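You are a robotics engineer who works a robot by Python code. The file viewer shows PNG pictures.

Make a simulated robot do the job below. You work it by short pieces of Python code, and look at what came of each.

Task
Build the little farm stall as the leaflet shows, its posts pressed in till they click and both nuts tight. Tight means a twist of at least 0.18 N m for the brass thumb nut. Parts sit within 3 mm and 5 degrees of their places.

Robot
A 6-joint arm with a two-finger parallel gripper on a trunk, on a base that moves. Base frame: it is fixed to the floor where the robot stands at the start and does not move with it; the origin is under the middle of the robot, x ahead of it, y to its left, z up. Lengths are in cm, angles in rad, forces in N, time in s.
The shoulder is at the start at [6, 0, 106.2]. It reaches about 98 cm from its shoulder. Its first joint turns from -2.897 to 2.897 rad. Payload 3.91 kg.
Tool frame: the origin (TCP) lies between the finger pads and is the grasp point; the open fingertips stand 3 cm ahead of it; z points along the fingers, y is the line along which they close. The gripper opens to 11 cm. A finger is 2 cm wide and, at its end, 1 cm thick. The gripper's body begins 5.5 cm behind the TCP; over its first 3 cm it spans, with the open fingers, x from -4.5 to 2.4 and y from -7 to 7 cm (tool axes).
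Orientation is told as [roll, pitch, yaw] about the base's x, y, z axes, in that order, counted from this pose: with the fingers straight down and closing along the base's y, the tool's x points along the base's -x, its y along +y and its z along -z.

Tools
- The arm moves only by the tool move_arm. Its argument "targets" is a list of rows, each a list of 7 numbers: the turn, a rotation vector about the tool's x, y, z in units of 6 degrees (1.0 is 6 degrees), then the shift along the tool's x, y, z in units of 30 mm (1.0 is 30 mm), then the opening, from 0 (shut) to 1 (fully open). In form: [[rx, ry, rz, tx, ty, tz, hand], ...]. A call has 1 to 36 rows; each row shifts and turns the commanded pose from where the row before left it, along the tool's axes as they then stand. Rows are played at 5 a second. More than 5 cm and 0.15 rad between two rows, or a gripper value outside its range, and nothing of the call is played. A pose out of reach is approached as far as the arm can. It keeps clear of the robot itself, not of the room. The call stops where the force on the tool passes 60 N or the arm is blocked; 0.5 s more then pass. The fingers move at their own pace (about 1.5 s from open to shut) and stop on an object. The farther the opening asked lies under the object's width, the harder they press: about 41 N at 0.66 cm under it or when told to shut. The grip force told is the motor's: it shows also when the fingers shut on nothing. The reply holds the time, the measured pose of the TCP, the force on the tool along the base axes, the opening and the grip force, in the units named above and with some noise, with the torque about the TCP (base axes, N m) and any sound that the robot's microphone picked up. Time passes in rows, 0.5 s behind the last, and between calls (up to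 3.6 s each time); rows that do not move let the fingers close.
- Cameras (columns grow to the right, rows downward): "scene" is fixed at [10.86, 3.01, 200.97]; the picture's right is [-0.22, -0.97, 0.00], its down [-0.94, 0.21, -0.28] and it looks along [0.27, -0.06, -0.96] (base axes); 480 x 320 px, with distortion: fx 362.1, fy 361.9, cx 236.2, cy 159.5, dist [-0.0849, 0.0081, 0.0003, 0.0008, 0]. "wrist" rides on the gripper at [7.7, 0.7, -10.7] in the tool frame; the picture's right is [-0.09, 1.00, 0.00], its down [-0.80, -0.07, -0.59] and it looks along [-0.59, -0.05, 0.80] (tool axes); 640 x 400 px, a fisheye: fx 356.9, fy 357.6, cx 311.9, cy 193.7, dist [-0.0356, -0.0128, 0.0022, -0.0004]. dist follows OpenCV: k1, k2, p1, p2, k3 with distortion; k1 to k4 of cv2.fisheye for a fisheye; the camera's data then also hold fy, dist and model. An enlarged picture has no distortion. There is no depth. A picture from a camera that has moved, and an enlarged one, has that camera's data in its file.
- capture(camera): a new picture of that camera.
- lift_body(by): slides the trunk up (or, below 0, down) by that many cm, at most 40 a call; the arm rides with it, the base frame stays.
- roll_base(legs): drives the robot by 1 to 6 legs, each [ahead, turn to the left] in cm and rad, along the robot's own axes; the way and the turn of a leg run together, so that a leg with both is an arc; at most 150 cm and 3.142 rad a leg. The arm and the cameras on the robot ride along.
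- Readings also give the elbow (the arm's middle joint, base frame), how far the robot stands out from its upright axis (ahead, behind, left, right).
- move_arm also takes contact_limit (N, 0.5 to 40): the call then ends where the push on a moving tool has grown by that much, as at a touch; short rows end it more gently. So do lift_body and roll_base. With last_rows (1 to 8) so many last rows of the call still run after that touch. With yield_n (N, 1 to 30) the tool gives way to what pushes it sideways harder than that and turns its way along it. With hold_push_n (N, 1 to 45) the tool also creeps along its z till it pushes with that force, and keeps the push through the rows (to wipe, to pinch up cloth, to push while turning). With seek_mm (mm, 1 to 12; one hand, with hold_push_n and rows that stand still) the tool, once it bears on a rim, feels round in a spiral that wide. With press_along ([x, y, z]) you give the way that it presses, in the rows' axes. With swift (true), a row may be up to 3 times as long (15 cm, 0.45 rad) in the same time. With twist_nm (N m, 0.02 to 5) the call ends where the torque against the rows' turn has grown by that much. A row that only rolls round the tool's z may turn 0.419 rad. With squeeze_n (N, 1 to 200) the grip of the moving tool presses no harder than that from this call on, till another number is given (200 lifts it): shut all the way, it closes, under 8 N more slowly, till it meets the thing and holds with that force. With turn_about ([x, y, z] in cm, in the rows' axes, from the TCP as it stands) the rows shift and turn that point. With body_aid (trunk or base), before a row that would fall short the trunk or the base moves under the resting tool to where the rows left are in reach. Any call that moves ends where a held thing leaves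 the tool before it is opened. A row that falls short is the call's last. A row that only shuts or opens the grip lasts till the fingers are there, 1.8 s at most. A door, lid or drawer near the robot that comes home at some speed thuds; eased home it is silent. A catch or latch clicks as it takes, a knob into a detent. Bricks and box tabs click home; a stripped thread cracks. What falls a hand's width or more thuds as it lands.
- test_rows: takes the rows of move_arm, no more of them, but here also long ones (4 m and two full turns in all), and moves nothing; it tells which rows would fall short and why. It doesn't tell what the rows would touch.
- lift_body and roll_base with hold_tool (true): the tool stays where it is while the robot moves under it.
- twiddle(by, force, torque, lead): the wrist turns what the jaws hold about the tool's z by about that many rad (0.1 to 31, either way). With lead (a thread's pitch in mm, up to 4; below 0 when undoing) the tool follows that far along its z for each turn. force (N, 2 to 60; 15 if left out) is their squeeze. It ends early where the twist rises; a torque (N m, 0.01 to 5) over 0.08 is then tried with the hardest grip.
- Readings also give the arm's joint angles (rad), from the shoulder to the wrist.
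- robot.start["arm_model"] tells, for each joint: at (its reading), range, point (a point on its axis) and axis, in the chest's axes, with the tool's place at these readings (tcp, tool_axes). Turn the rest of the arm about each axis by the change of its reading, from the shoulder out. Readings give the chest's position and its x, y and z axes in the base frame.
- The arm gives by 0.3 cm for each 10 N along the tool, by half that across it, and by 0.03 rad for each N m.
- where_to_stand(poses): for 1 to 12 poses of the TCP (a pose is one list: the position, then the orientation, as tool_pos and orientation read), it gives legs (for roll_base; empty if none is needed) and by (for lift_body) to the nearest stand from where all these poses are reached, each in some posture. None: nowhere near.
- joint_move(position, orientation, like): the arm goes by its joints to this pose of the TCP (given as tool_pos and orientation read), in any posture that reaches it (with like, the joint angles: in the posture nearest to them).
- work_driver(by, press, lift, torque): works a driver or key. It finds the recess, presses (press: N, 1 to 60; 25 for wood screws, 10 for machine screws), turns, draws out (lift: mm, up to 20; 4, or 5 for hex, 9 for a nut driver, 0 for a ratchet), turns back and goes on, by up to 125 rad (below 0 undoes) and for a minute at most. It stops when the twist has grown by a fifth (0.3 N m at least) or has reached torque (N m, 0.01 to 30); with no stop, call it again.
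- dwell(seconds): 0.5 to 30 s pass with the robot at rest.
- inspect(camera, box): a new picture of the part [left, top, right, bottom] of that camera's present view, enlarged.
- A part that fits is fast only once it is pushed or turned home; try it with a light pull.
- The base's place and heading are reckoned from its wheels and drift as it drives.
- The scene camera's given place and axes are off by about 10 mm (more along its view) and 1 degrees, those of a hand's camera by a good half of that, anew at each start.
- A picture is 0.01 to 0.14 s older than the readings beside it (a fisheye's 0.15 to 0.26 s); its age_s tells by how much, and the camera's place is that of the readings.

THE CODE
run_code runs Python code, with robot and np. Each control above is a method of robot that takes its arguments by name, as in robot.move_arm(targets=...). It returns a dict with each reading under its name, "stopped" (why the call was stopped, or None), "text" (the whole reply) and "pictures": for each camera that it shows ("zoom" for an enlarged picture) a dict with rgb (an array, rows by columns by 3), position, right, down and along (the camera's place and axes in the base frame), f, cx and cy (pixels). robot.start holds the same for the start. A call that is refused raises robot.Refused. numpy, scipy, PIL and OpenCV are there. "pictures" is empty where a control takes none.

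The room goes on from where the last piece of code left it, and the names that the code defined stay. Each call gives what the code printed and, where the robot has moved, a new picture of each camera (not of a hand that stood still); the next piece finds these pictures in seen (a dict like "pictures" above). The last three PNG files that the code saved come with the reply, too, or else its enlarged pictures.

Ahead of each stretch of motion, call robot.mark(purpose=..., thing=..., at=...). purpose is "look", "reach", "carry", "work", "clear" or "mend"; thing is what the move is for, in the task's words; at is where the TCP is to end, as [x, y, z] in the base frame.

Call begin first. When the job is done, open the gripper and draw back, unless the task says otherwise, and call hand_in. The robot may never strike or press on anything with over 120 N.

Request:
begin()

```text
The code runs in /workdir/runs/start0.
t: 0.0
tool_pos: [-6.77, -42.05, 109.59]
orientation: [0.0, 0.0, 0.0]
contact_force: [0.7, 0.0, 0.1]
ft_torque: [-0.03, -0.03, 0.02]
grip_width: 11.02
finger_force: 0.1
joint angles: [1.868, 0.154, 0.0, 1.932, 0.0, 1.056, -1.868]
elbow: [2.88, -9.31, 145.07]
trunk travel left (down, up): [-48.7, 12.3]
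robot x, y, heading: [0.33, -0.01, -0.0]
stands out: [26.0, 26.0, 26.3, 49.0]
chest position: [-0.09, 0.01, 106.23]
chest axes: [[1.0, 0.0, 0.0001], [0.0, 1.0, 0.0], [-0.0001, 0.0, 1.0]]
at 0 s; pictures: scene, wrist
```

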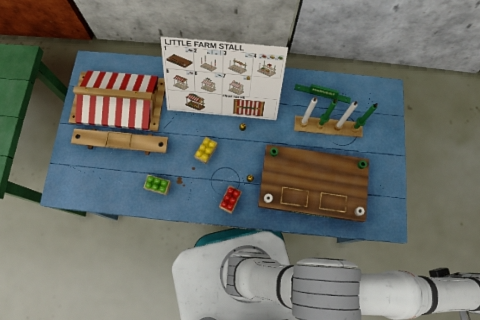

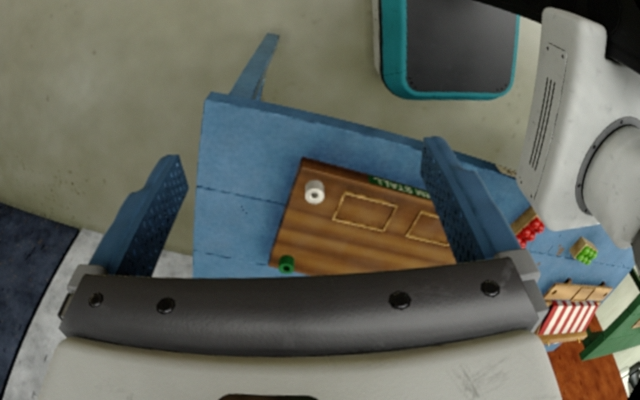

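```python
from PIL import Image
import cv2
print(robot.start.keys())
print(robot.start['arm_model'])
for k,v in robot.start['pictures'].items():
    print(k,{a:(b if a!='rgb' else b.shape) for a,b in v.items()})
r=robot.inspect(camera='scene',box=[155,30,295,125])
p=r['pictures']['zoom']; print({a:(b if a!='rgb' else b.shape) for a,b in p.items()})
Image.fromarray(p['rgb']).save('leaf.png')
```

```text
dict_keys(['stopped', 'text', 't', 'tool_pos', 'orientation', 'contact_force', 'ft_torque', 'grip_width', 'finger_force', 'joint angles', 'elbow', 'trunk travel left (down, up)', 'robot x, y, heading', 'stands out', 'chest position', 'chest axes', 'pictures', 'arm_model'])
{'at': [1.86715, 0.15359, 0.0, 1.93278, -0.00017, 1.05523, -1.86698], 'range': [[-2.86234, 2.86234], [-1.46608, 2.05949], [0.0, 0.0], [0.03491, 2.56563], [-2.86234, 2.86234], [-2.00713, 2.00713], [-3.00197, 3.00197]], 'point': [[6.01, 0.0, -15.99], [6.01, 0.0, 0.01], [5.48, -1.75, 11.87], [3.14, -9.42, 38.97], [-0.42, -21.06, 36.42], [-6.81, -41.99, 24.01], [-6.81, -41.99, 17.01]], 'axis': [[-0.0001, 0.0, -1.0], [0.9564, -0.2921, -0.0001], [0.0, 0.0, 0.0], [0.9564, -0.2921, -0.0001], [-0.2541, -0.8321, -0.493], [0.9564, -0.2919, -0.0003], [-0.0003, 0.0, -1.0]], 'slides': [False, False, False, False, False, False, False], 'tcp': [-6.82, -41.99, 3.51], 'tool_axes': [[-1.0, 0.0, 0.0003], [0.0, 1.0, 0.0], [-0.0003, 0.0, -1.0]]}
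scene {'position': array([ 10.86,   3.01, 200.97]), 'right': array([-0.2231, -0.9748,  0.    ]), 'down': array([-0.9371,  0.2145, -0.2753]), 'along': array([ 0.2683, -0.0614, -0.9614]), 'f': 362.1, 'cx': 236.2, 'cy': 159.5, 'fy': 361.9, 'dist': array([-0.0849,  0.0081,  0.0003,  0.0008,  0.    ]), 'model': 'radial', 'age_s': 0.029, 'rgb': (320, 480, 3)}
wrist {'position': array([-14.66, -41.28, 120.4 ]), 'right': array([8.780e-02, 9.961e-01, 5.000e-04]), 'down': array([ 0.8019, -0.0709,  0.5933]), 'along': array([ 0.591 , -0.0518, -0.805 ]), 'f': 356.9, 'cx': 311.9, 'cy': 193.7, 'fy': 357.6, 'dist': array([-0.0356, -0.0128,  0.0022, -0.0004]), 'model': 'fisheye', 'age_s': 0.213, 'rgb': (400, 640, 3)}
{'position': array([ 10.86,   3.01, 200.97]), 'right': array([-0.2231, -0.9748,  0.    ]), 'down': array([-0.9371,  0.2145, -0.2753]), 'along': array([ 0.2683, -0.0614, -0.9614]), 'f': 1192.5, 'cx': 277.9, 'cy': 433.6, 'age_s': 0.029, 'rgb': (320, 480, 3)}
at 0 s; pictures: leaf.png
```

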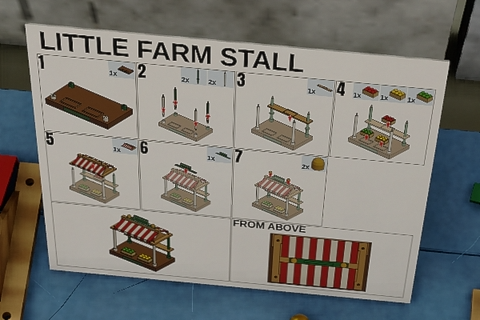

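```python
def Z(box,cam='scene'):
    r=robot.inspect(camera=cam,box=box)
    return r['pictures']['zoom']
def up(a,s=2):
    return cv2.resize(a,None,fx=s,fy=s,interpolation=cv2.INTER_CUBIC)
def save(a,n,s=1):
    if s!=1: a=up(a,s)
    Image.fromarray(a).save(n)
a=Z([160,42,226,76]); b=Z([222,45,288,80]); c=Z([163,68,255,98])
save(a['rgb'],'a.png',2.5);save(b['rgb'],'b.png',2.5);save(c['rgb'],'c.png',2.5)
```

```text
at 0 s; pictures: a.png, b.png, c.png
```

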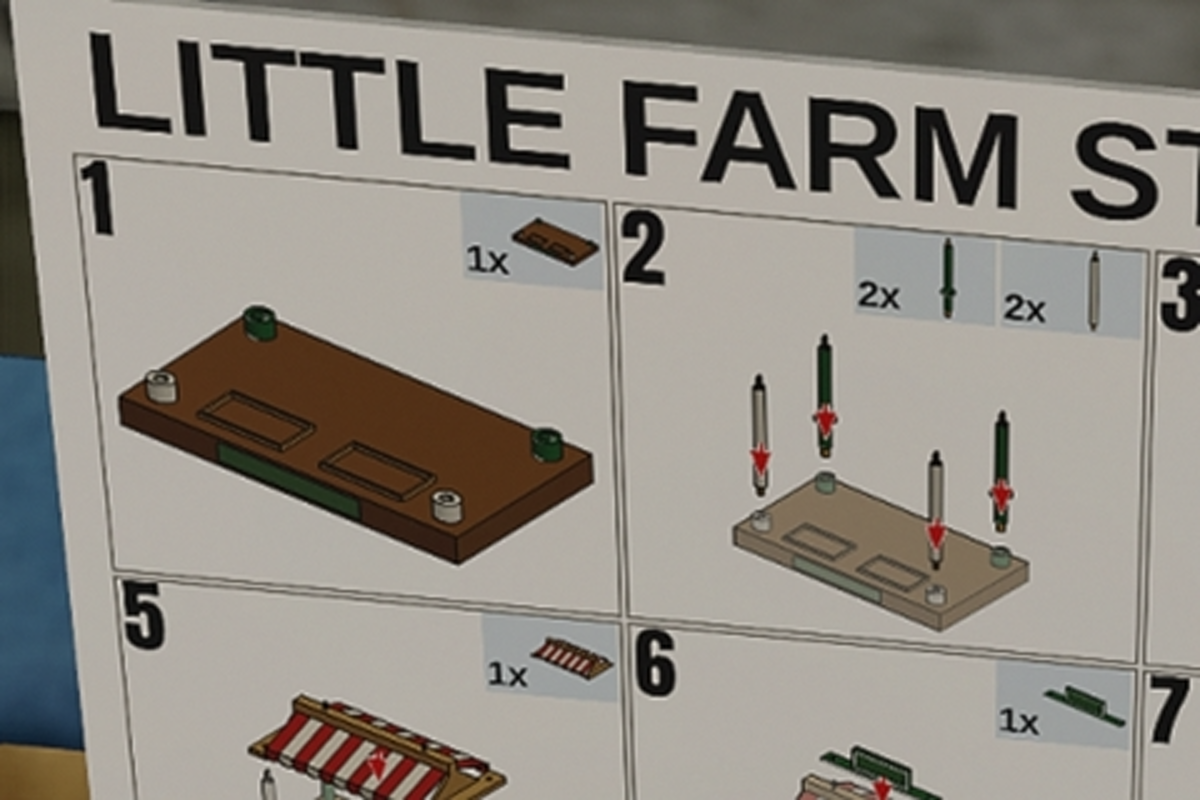

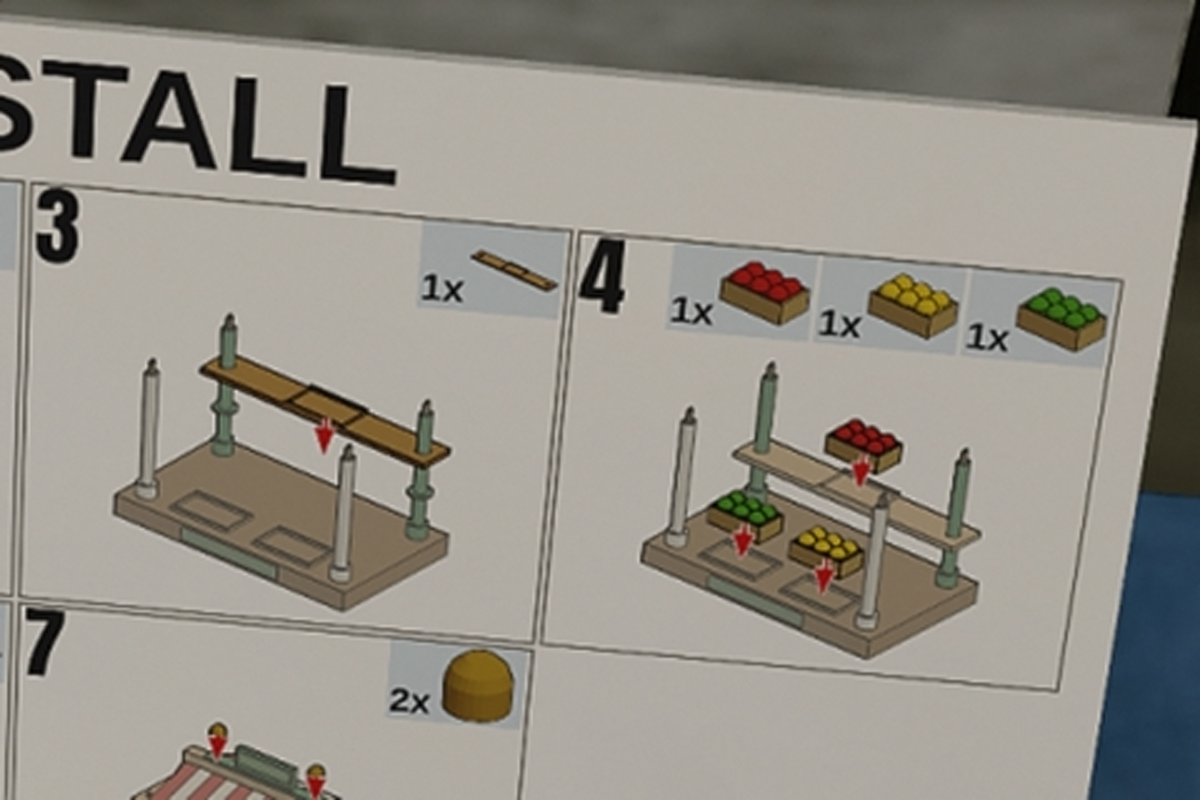

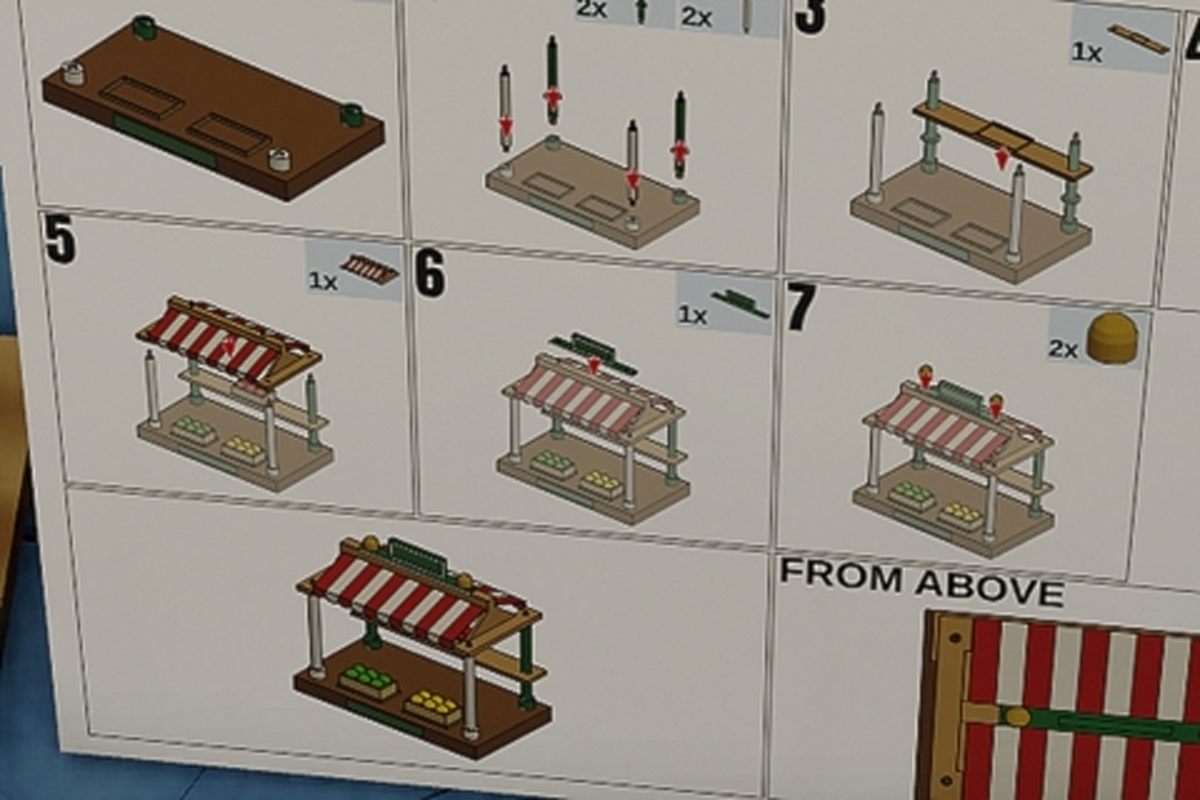

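```python
a=Z([172,88,222,118]); b=Z([225,90,275,122]); c=Z([170,70,225,97])
save(a['rgb'],'a.png',2.5);save(b['rgb'],'b.png',2.5);save(c['rgb'],'c.png',2.5)
```

```text
at 0 s; pictures: a.png, b.png, c.png
```

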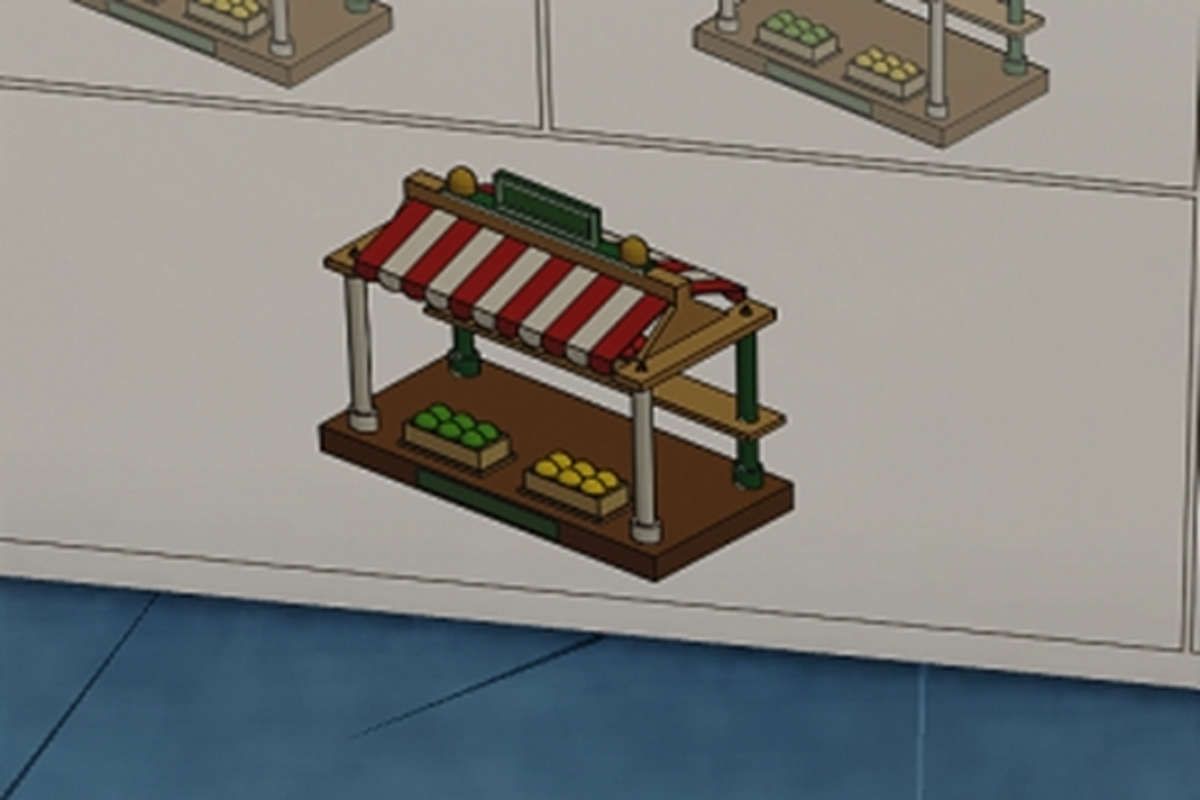

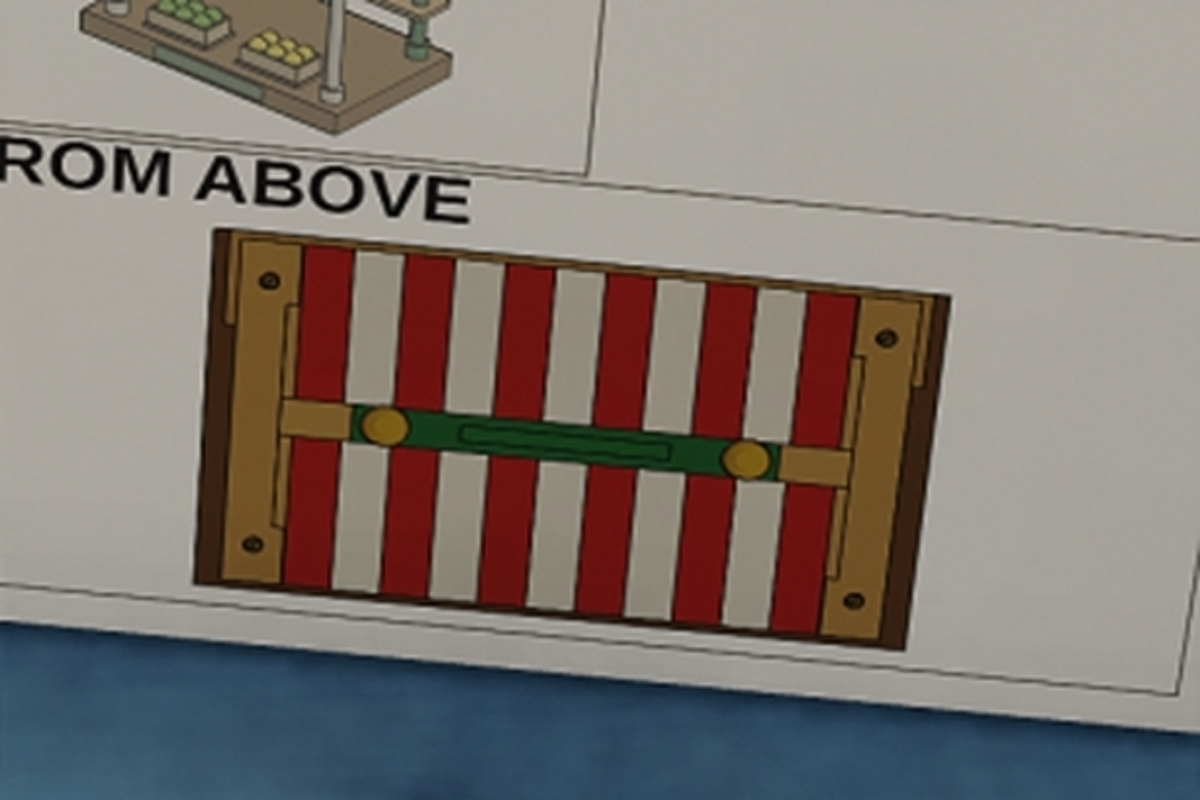

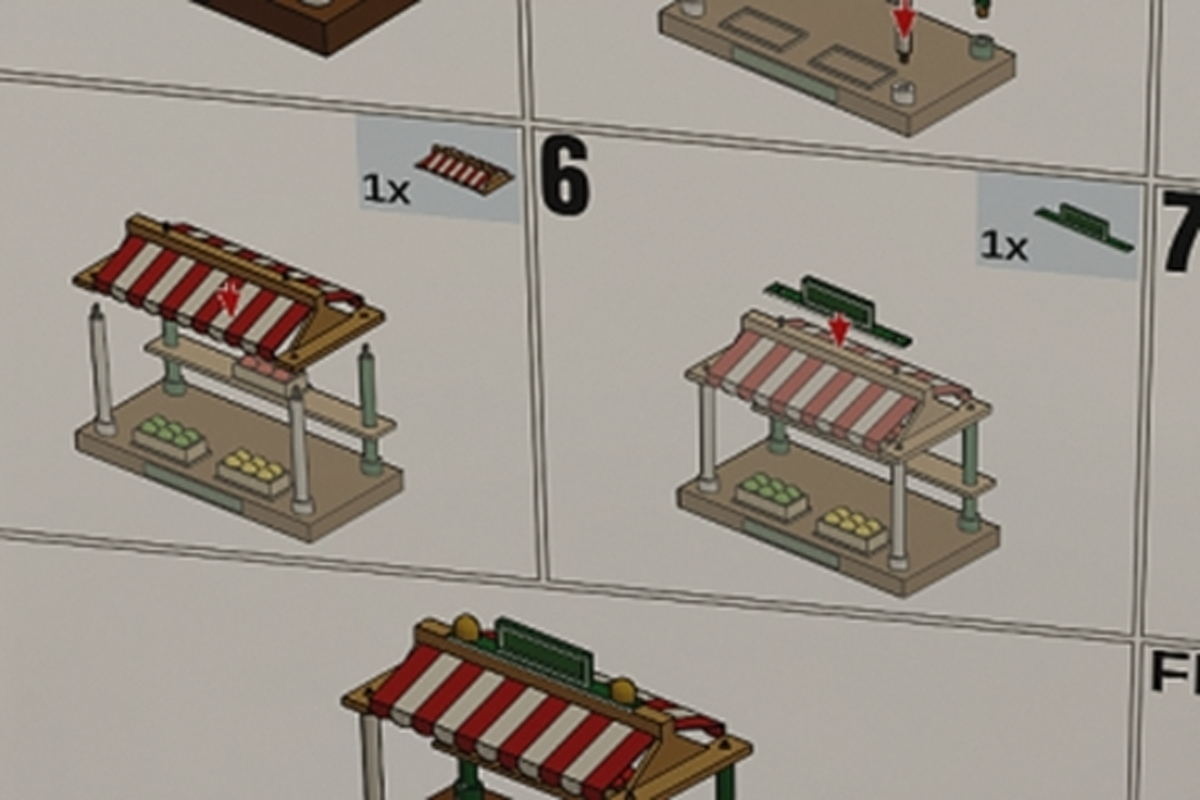

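```python
zr=Z([285,75,385,142]); zb=Z([250,138,380,228]); zf=Z([60,62,180,158])
save(zr['rgb'],'a.png',2.5);save(zb['rgb'],'b.png',2.5);save(zf['rgb'],'c.png',2.5)
```

```text
at 0 s; pictures: a.png, b.png, c.png
```

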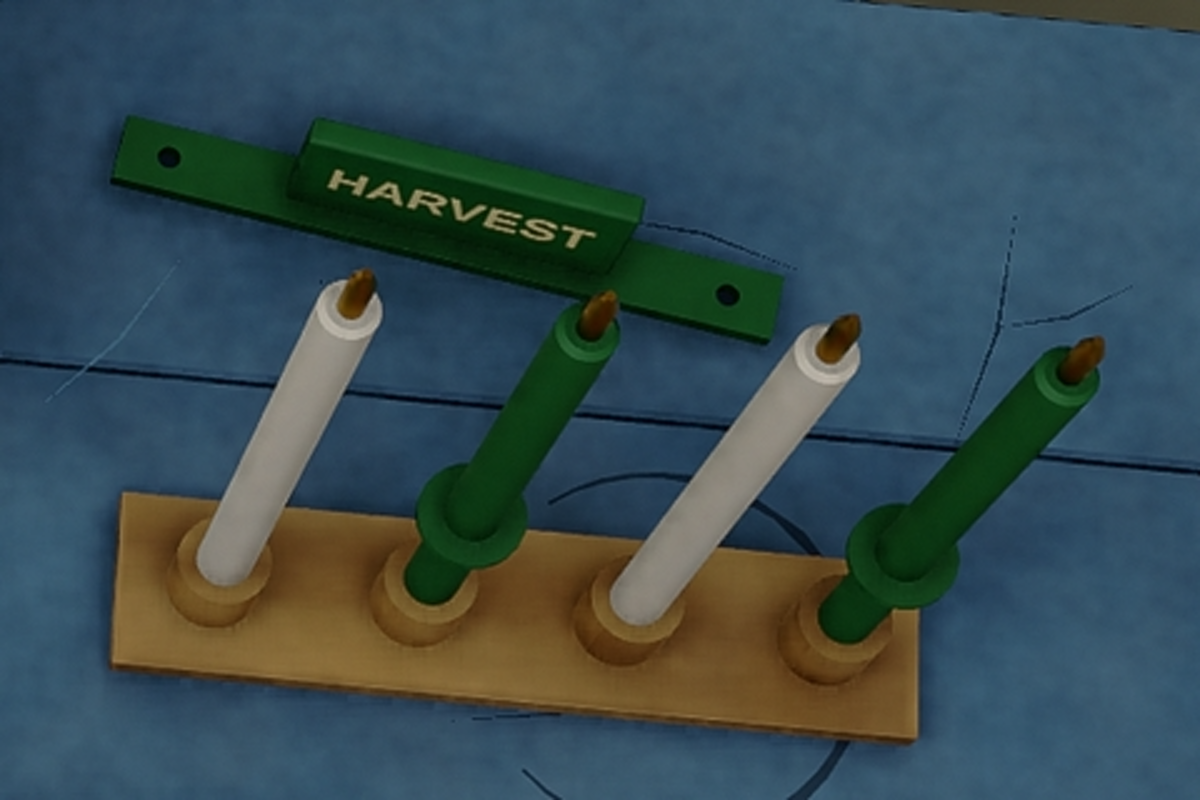

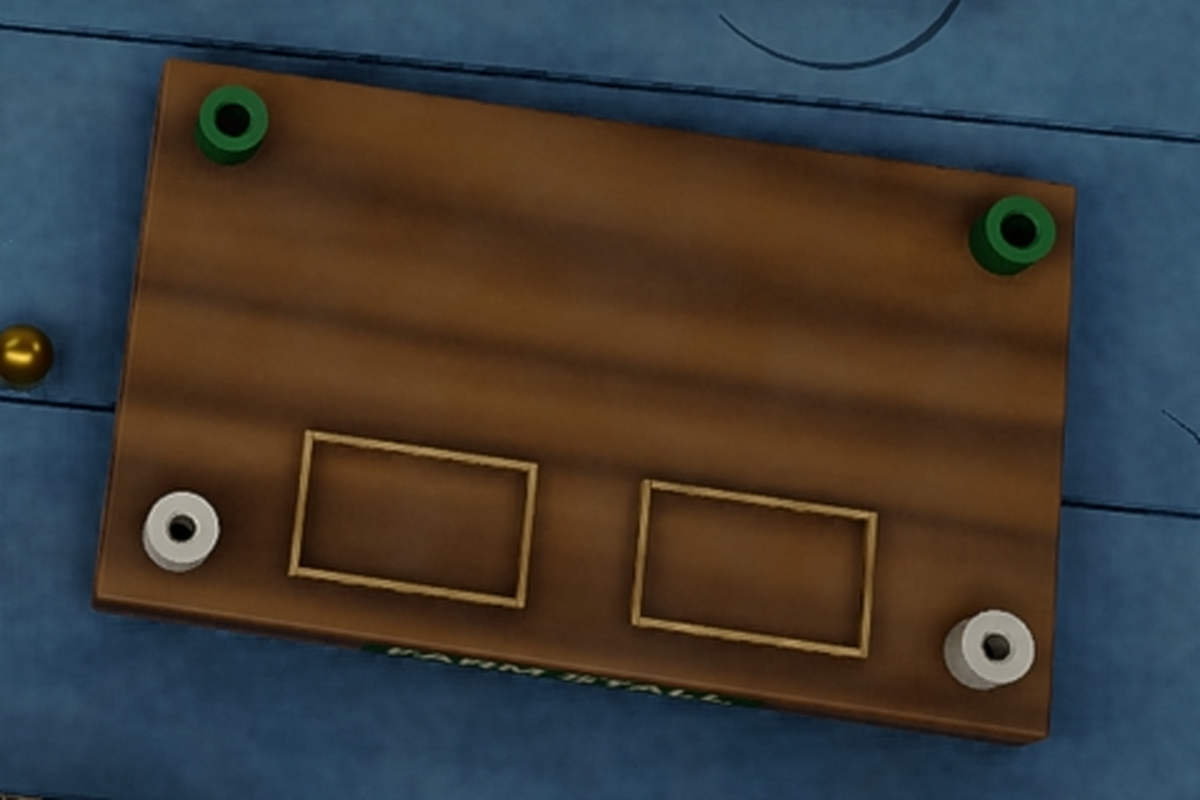

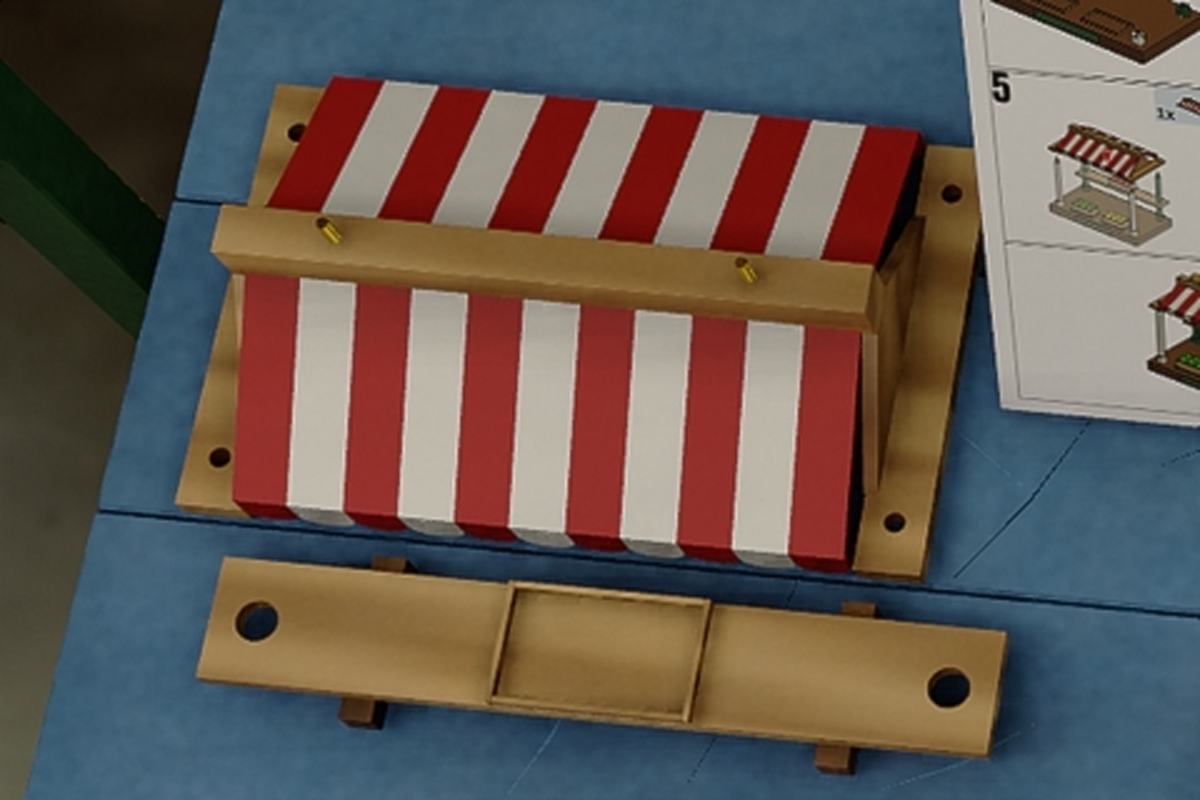

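```python
zc=Z([135,115,265,220]); save(zc['rgb'],'a.png',2.5)
zw=Z([250,130,470,280],'wrist'); save(zw['rgb'],'b.png',2)
print({a:(b if a!='rgb' else b.shape) for a,b in zw.items()})
save(robot.start['pictures']['scene']['rgb'],'c.png',3)
```

```text
{'position': array([-14.66, -41.28, 120.4 ]), 'right': array([8.780e-02, 9.961e-01, 5.000e-04]), 'down': array([ 0.8019, -0.0709,  0.5933]), 'along': array([ 0.591 , -0.0518, -0.805 ]), 'f': 955.7, 'cx': 171.0, 'cy': 285.4, 'age_s': 0.213, 'rgb': (640, 640, 3)}
at 0 s; pictures: a.png, b.png, c.png
```

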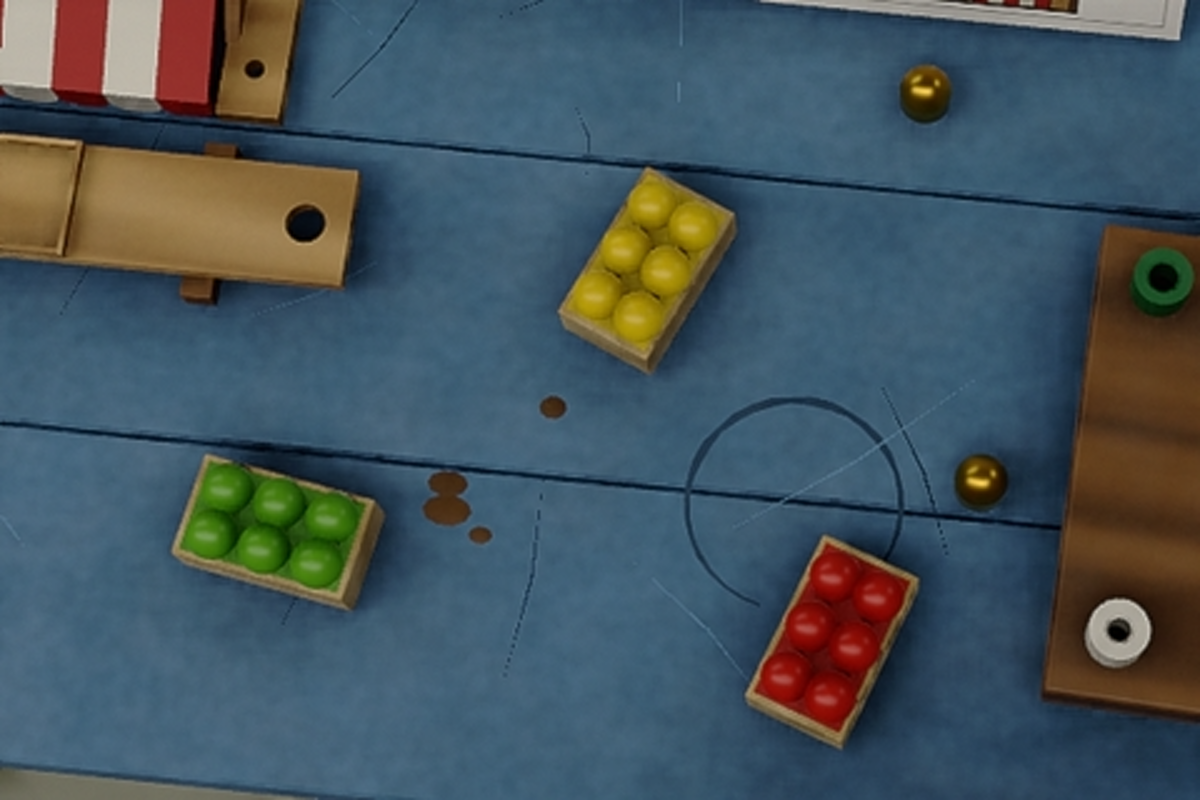

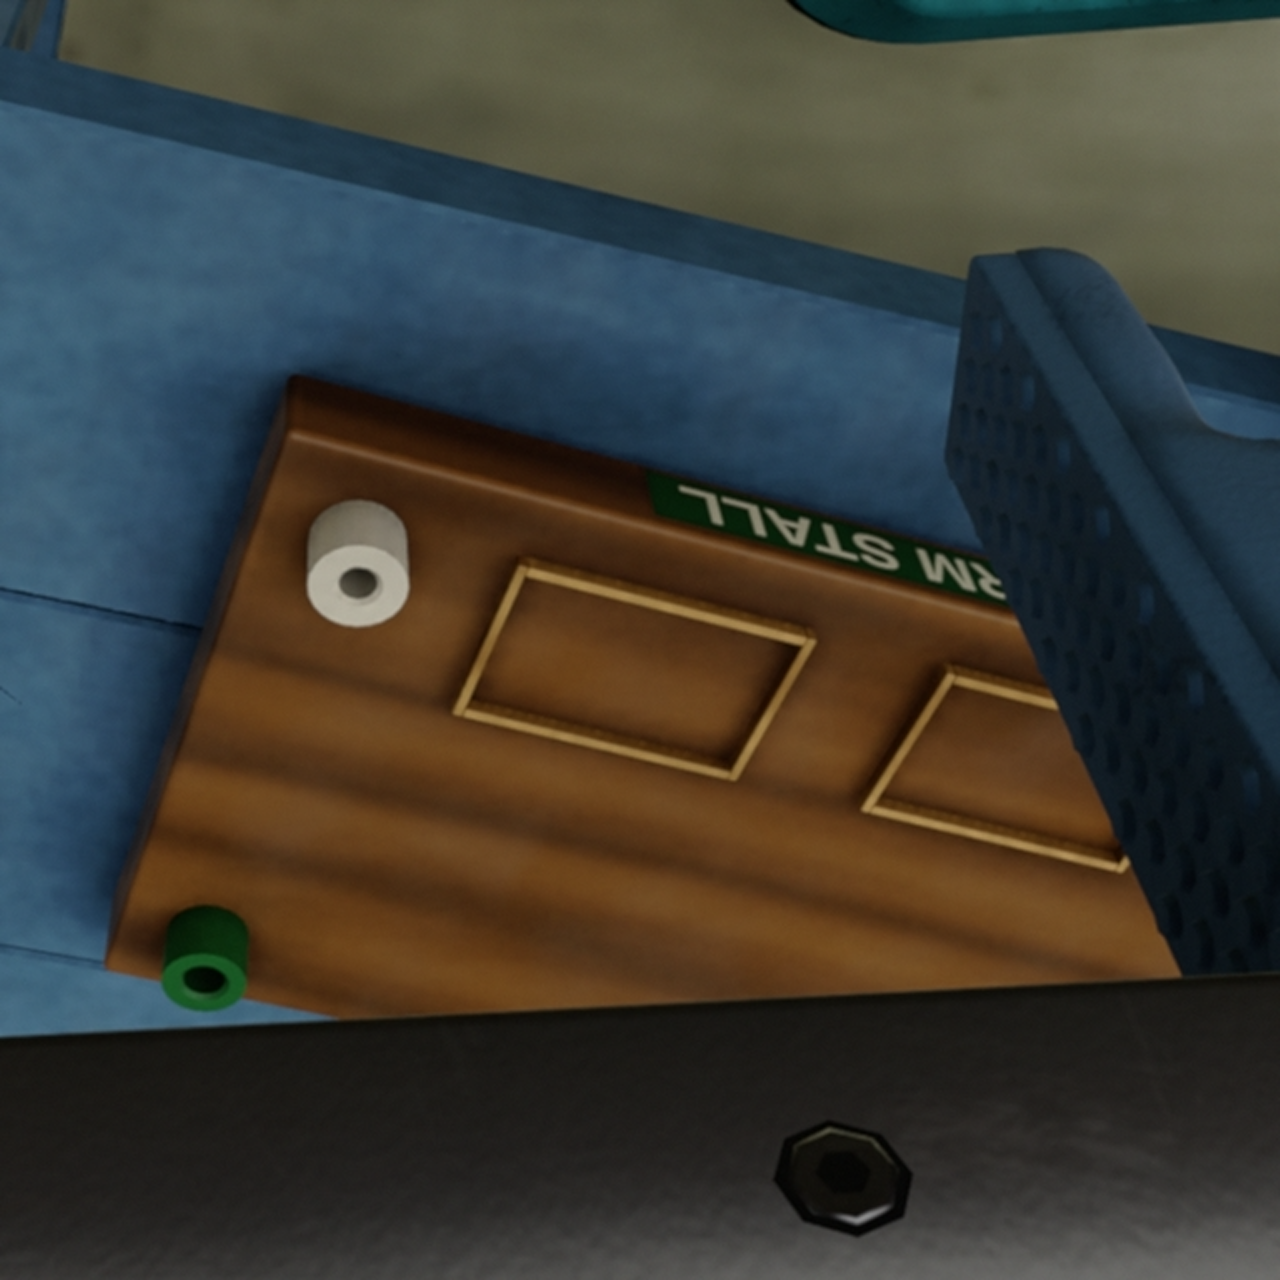

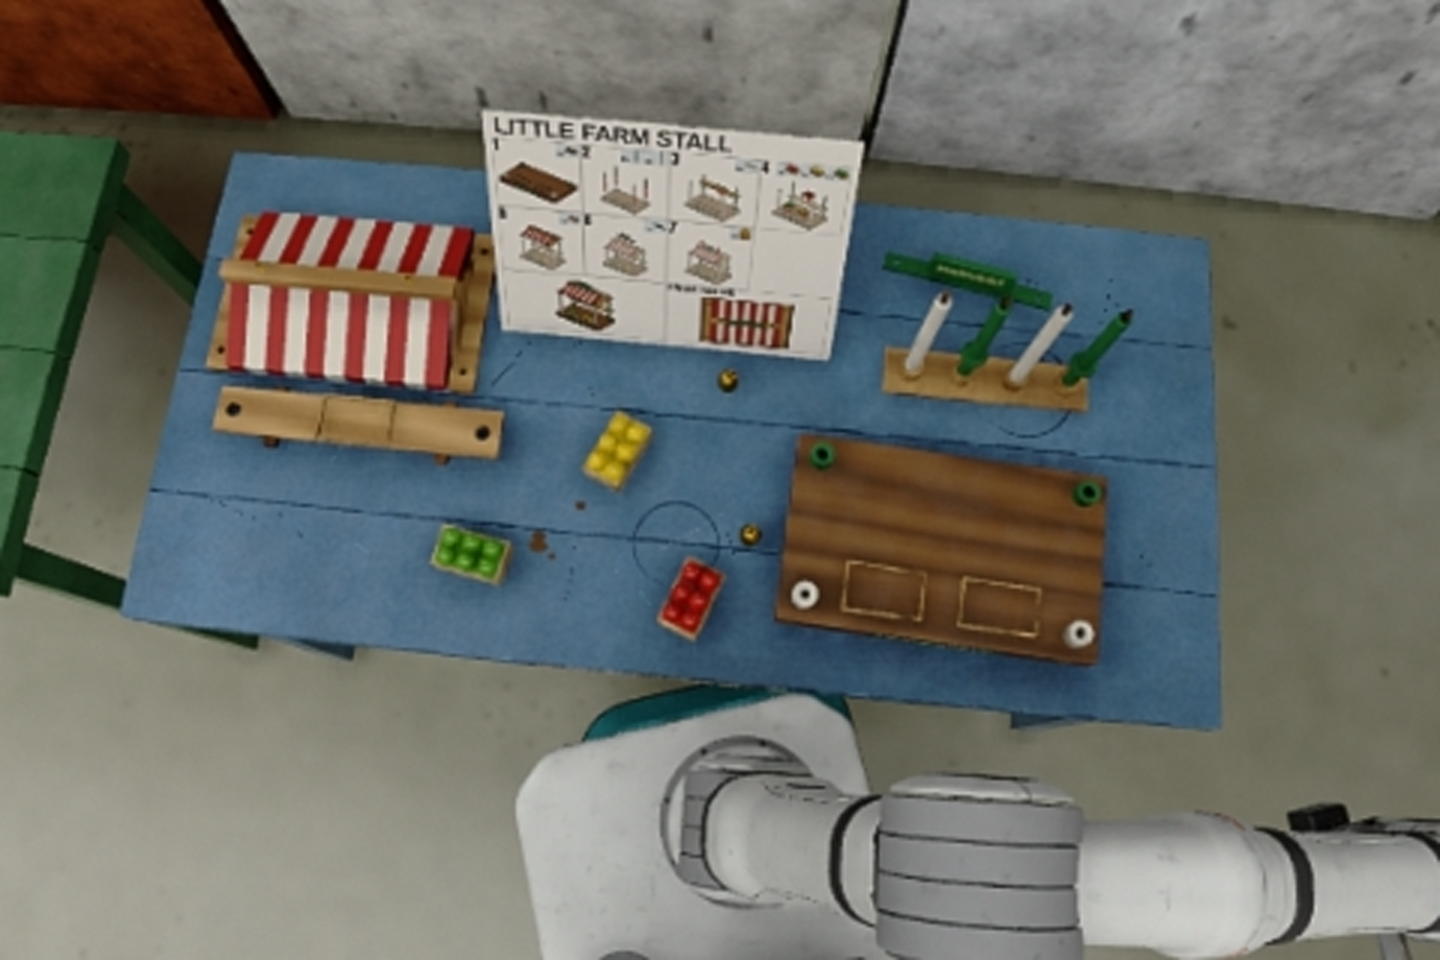

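```python
np.set_printoptions(precision=3,suppress=True,linewidth=150)
def ray(p,u,v,s=1):
    u=(u+.5)/s-.5; v=(v+.5)/s-.5
    f=p['f']; fy=p.get('fy',f)
    K=np.array([[f,0,p['cx']],[0,fy,p['cy']],[0,0,1.]])
    if 'dist' in p:
        pt=np.array([[[u,v]]],float)
        if p['model']=='fisheye': x,y=cv2.fisheye.undistortPoints(pt,K,np.array(p['dist'],float))[0,0]
        else: x,y=cv2.undistortPoints(pt,K,np.array(p['dist'],float))[0,0]
    else: x=(u-p['cx'])/f; y=(v-p['cy'])/fy
    d=np.array(p['right'])*x+np.array(p['down'])*y+np.array(p['along'])
    return np.array(p['position'],float), d/np.linalg.norm(d)
def tri(*rays):
    A=np.zeros((3,3));b=np.zeros(3)
    for o,d in rays:
        M=np.eye(3)-np.outer(d,d);A+=M;b+=M@o
    X=np.linalg.solve(A,b)
    return X,[float(np.round(np.linalg.norm(np.cross(X-o,d)),3)) for o,d in rays]
def onz(r,z):
    o,d=r; return o+d*(z-o[2])/d[2]
for n,a,b in [('wR',(996,647),(358,585)),('gR',(1019,230),(205,981)),('frR nr',(865,655),(525,566)),('frR nl',(635,623),(812,638)),('frR fl',(647,483),(735,775)),('frR fr',(874,515),(459,711)),('frL nr',(522,605),(951,672)),('frL fr',(535,466),(867,807)),('corner',(1047,736),(290,433))]:
    print(n,tri(ray(zb,*a,2.5),ray(zw,*b,2)))
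S=robot.start['pictures']['scene'];W=robot.start['pictures']['wrist']
print('table corner',tri(ray(S,1220,729,3),ray(W,206,98)))
```

```text
wR (array([ 18.075, -43.306,  76.117]), [0.479, 0.479])
gR (array([ 34.035, -49.674,  76.403]), [0.622, 0.622])
frR nr (array([ 18.996, -38.524,  74.613]), [0.351, 0.351])
frR nl (array([ 22.305, -29.918,  74.785]), [0.39, 0.39])
frR fl (array([ 27.627, -32.036,  74.889]), [0.436, 0.436])
frR fr (array([ 24.318, -40.672,  74.718]), [0.45, 0.45])
frL nr (array([ 23.981, -25.648,  74.877]), [0.343, 0.343])
frL fr (array([ 29.299, -27.769,  75.009]), [0.424, 0.424])
corner (array([ 14.353, -45.006,  73.634]), [0.406, 0.406])
table corner (array([  3.264, -59.572,  67.86 ]), [0.366, 0.366])
at 0 s; pictures: none, as the robot has not moved
```

```python
T=72
def P(p,u,v,z,s=2.5): return onz(ray(p,u,v,s),z)
for n,a in [('wL',(181,528)),('wR',(996,647)),('gL',(232,119)),('gR',(1019,230))]: print(n,P(zb,*a,76.2))
for n,a in [('c',(95,597)),('c',(1047,736)),('c',(1075,187)),('c',(166,59))]: print(n,P(zb,*a,74.4))
# posts: base on the rack socket, top
for n,a,b in [('w1',(224,562),(350,308)),('g1',(430,581),(589,332)),('w2',(636,602),(828,355)),('g2',(843,622),(1069,376))]:
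    B=P(zr,*a,T+2.5); o,d=ray(zr,*b,2.5)
    X,e=tri((o,d),(B,np.array([0,0,1.]))); print(n,B,X,e)
print('sign holes',P(zr,169,157,T+.5),P(zr,728,295,T+.5))
print('roof holes',[P(zf,*a,T+.8) for a in [(297,132),(951,193),(894,522),(219,457)]])
print('shelf holes',[P(zf,*a,T+2.5) for a in [(257,620),(949,688)]])
print('nuts',P(zc,925,92,T+1.5),P(zc,981,481,T+1.5))
print('crates',P(zc,645,260,T+3),P(zc,272,525,T+3),P(zc,832,638,T+3))
print('leaflet',P(S,503,330,T,3),P(S,829,359,T,3))
print('table',[P(S,*a,T,3) for a in [(122,612),(1220,729),(1208,239),(235,153)]])
```

```text
wL [ 29.623 -12.684  76.2  ]
wR [ 17.875 -42.806  76.2  ]
gL [ 45.673 -18.942  76.2  ]
gR [ 33.899 -49.1    76.2  ]
c [27.954 -8.856 74.4  ]
c [ 14.164 -44.324  74.4  ]
c [ 35.479 -52.713  74.4  ]
c [ 49.356 -17.214  74.4  ]
w1 [ 54.903 -33.167  74.5  ] [ 54.869 -33.207  93.407] [0.053, 0.053]
g1 [ 52.798 -39.431  74.5  ] [ 52.741 -39.487  93.332] [0.08, 0.08]
w2 [ 50.634 -45.659  74.5  ] [ 50.57  -45.71   93.418] [0.082, 0.082]
g2 [ 48.501 -51.91   74.5  ] [ 48.434 -51.955  93.551] [0.08, 0.08]
sign holes [ 70.064 -35.927  72.5  ] [ 61.032 -52.683  72.5  ]
roof holes [array([94.037, 47.255, 72.8  ]), array([83.67 , 16.718, 72.8  ]), array([67.41 , 22.173, 72.8  ]), array([77.757, 52.672, 72.8  ])]
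shelf holes [array([68.417, 51.122, 74.5  ]), array([58.112, 20.79 , 74.5  ])]
nuts [ 58.415 -10.327  73.5  ] [38.475 -8.411 73.5  ]
crates [52.428  5.007 75.   ] [43.528 24.731 75.   ] [32.419  0.224 75.   ]
leaflet [72.415 16.321 72.   ] [ 59.073 -23.676  72.   ]
table [array([46.465, 68.796, 72.   ]), array([  3.421, -57.246,  72.   ]), array([ 64.798, -78.327,  72.   ]), array([107.627,  48.569,  72.   ])]
at 0 s; pictures: none, as the robot has not moved
```

```python
save(W['rgb'],'a.png',2)
z=Z([470,0,640,270],'wrist'); save(z['rgb'],'b.png',1.5)
z2=Z([160,205,330,320]); save(z2['rgb'],'c.png',2.5)
for z_ in (85,90,95): print([P(S,*a,z_,3) for a in [(520,790),(560,750),(810,693),(850,720)]])
poses=[[80.7,34.7,81,0,0,1.24],[65.5,-44.3,77,0,0,1.1],[18,-43,93,0,0,-.37],[29.6,-12.7,93,0,0,-.37],[32.4,0.2,76,0,0,0],[48.5,-52,95,0,0,-.37]]
print(robot.where_to_stand(poses=poses)['text'])
print(robot.where_to_stand(poses=poses[1:])['text'])
```

```text
[array([14.987, 22.222, 85.   ]), array([18.08 , 17.378, 85.   ]), array([18.013, -9.487, 85.   ]), array([ 14.337, -12.893,  85.   ])]
[array([14.809, 21.394, 90.   ]), array([17.769, 16.758, 90.   ]), array([17.705, -8.949, 90.   ]), array([ 14.187, -12.207,  90.   ])]
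[array([14.631, 20.565, 95.   ]), array([17.458, 16.139, 95.   ]), array([17.396, -8.41 , 95.   ]), array([ 14.037, -11.522,  95.   ])]
legs: None
by: None
legs: [[0.0, -0.983], [27.04, 0.0], [0.0, 0.983]]
by: -40.0
at 0 s; pictures: scene, wrist, a.png, b.png, c.png
```

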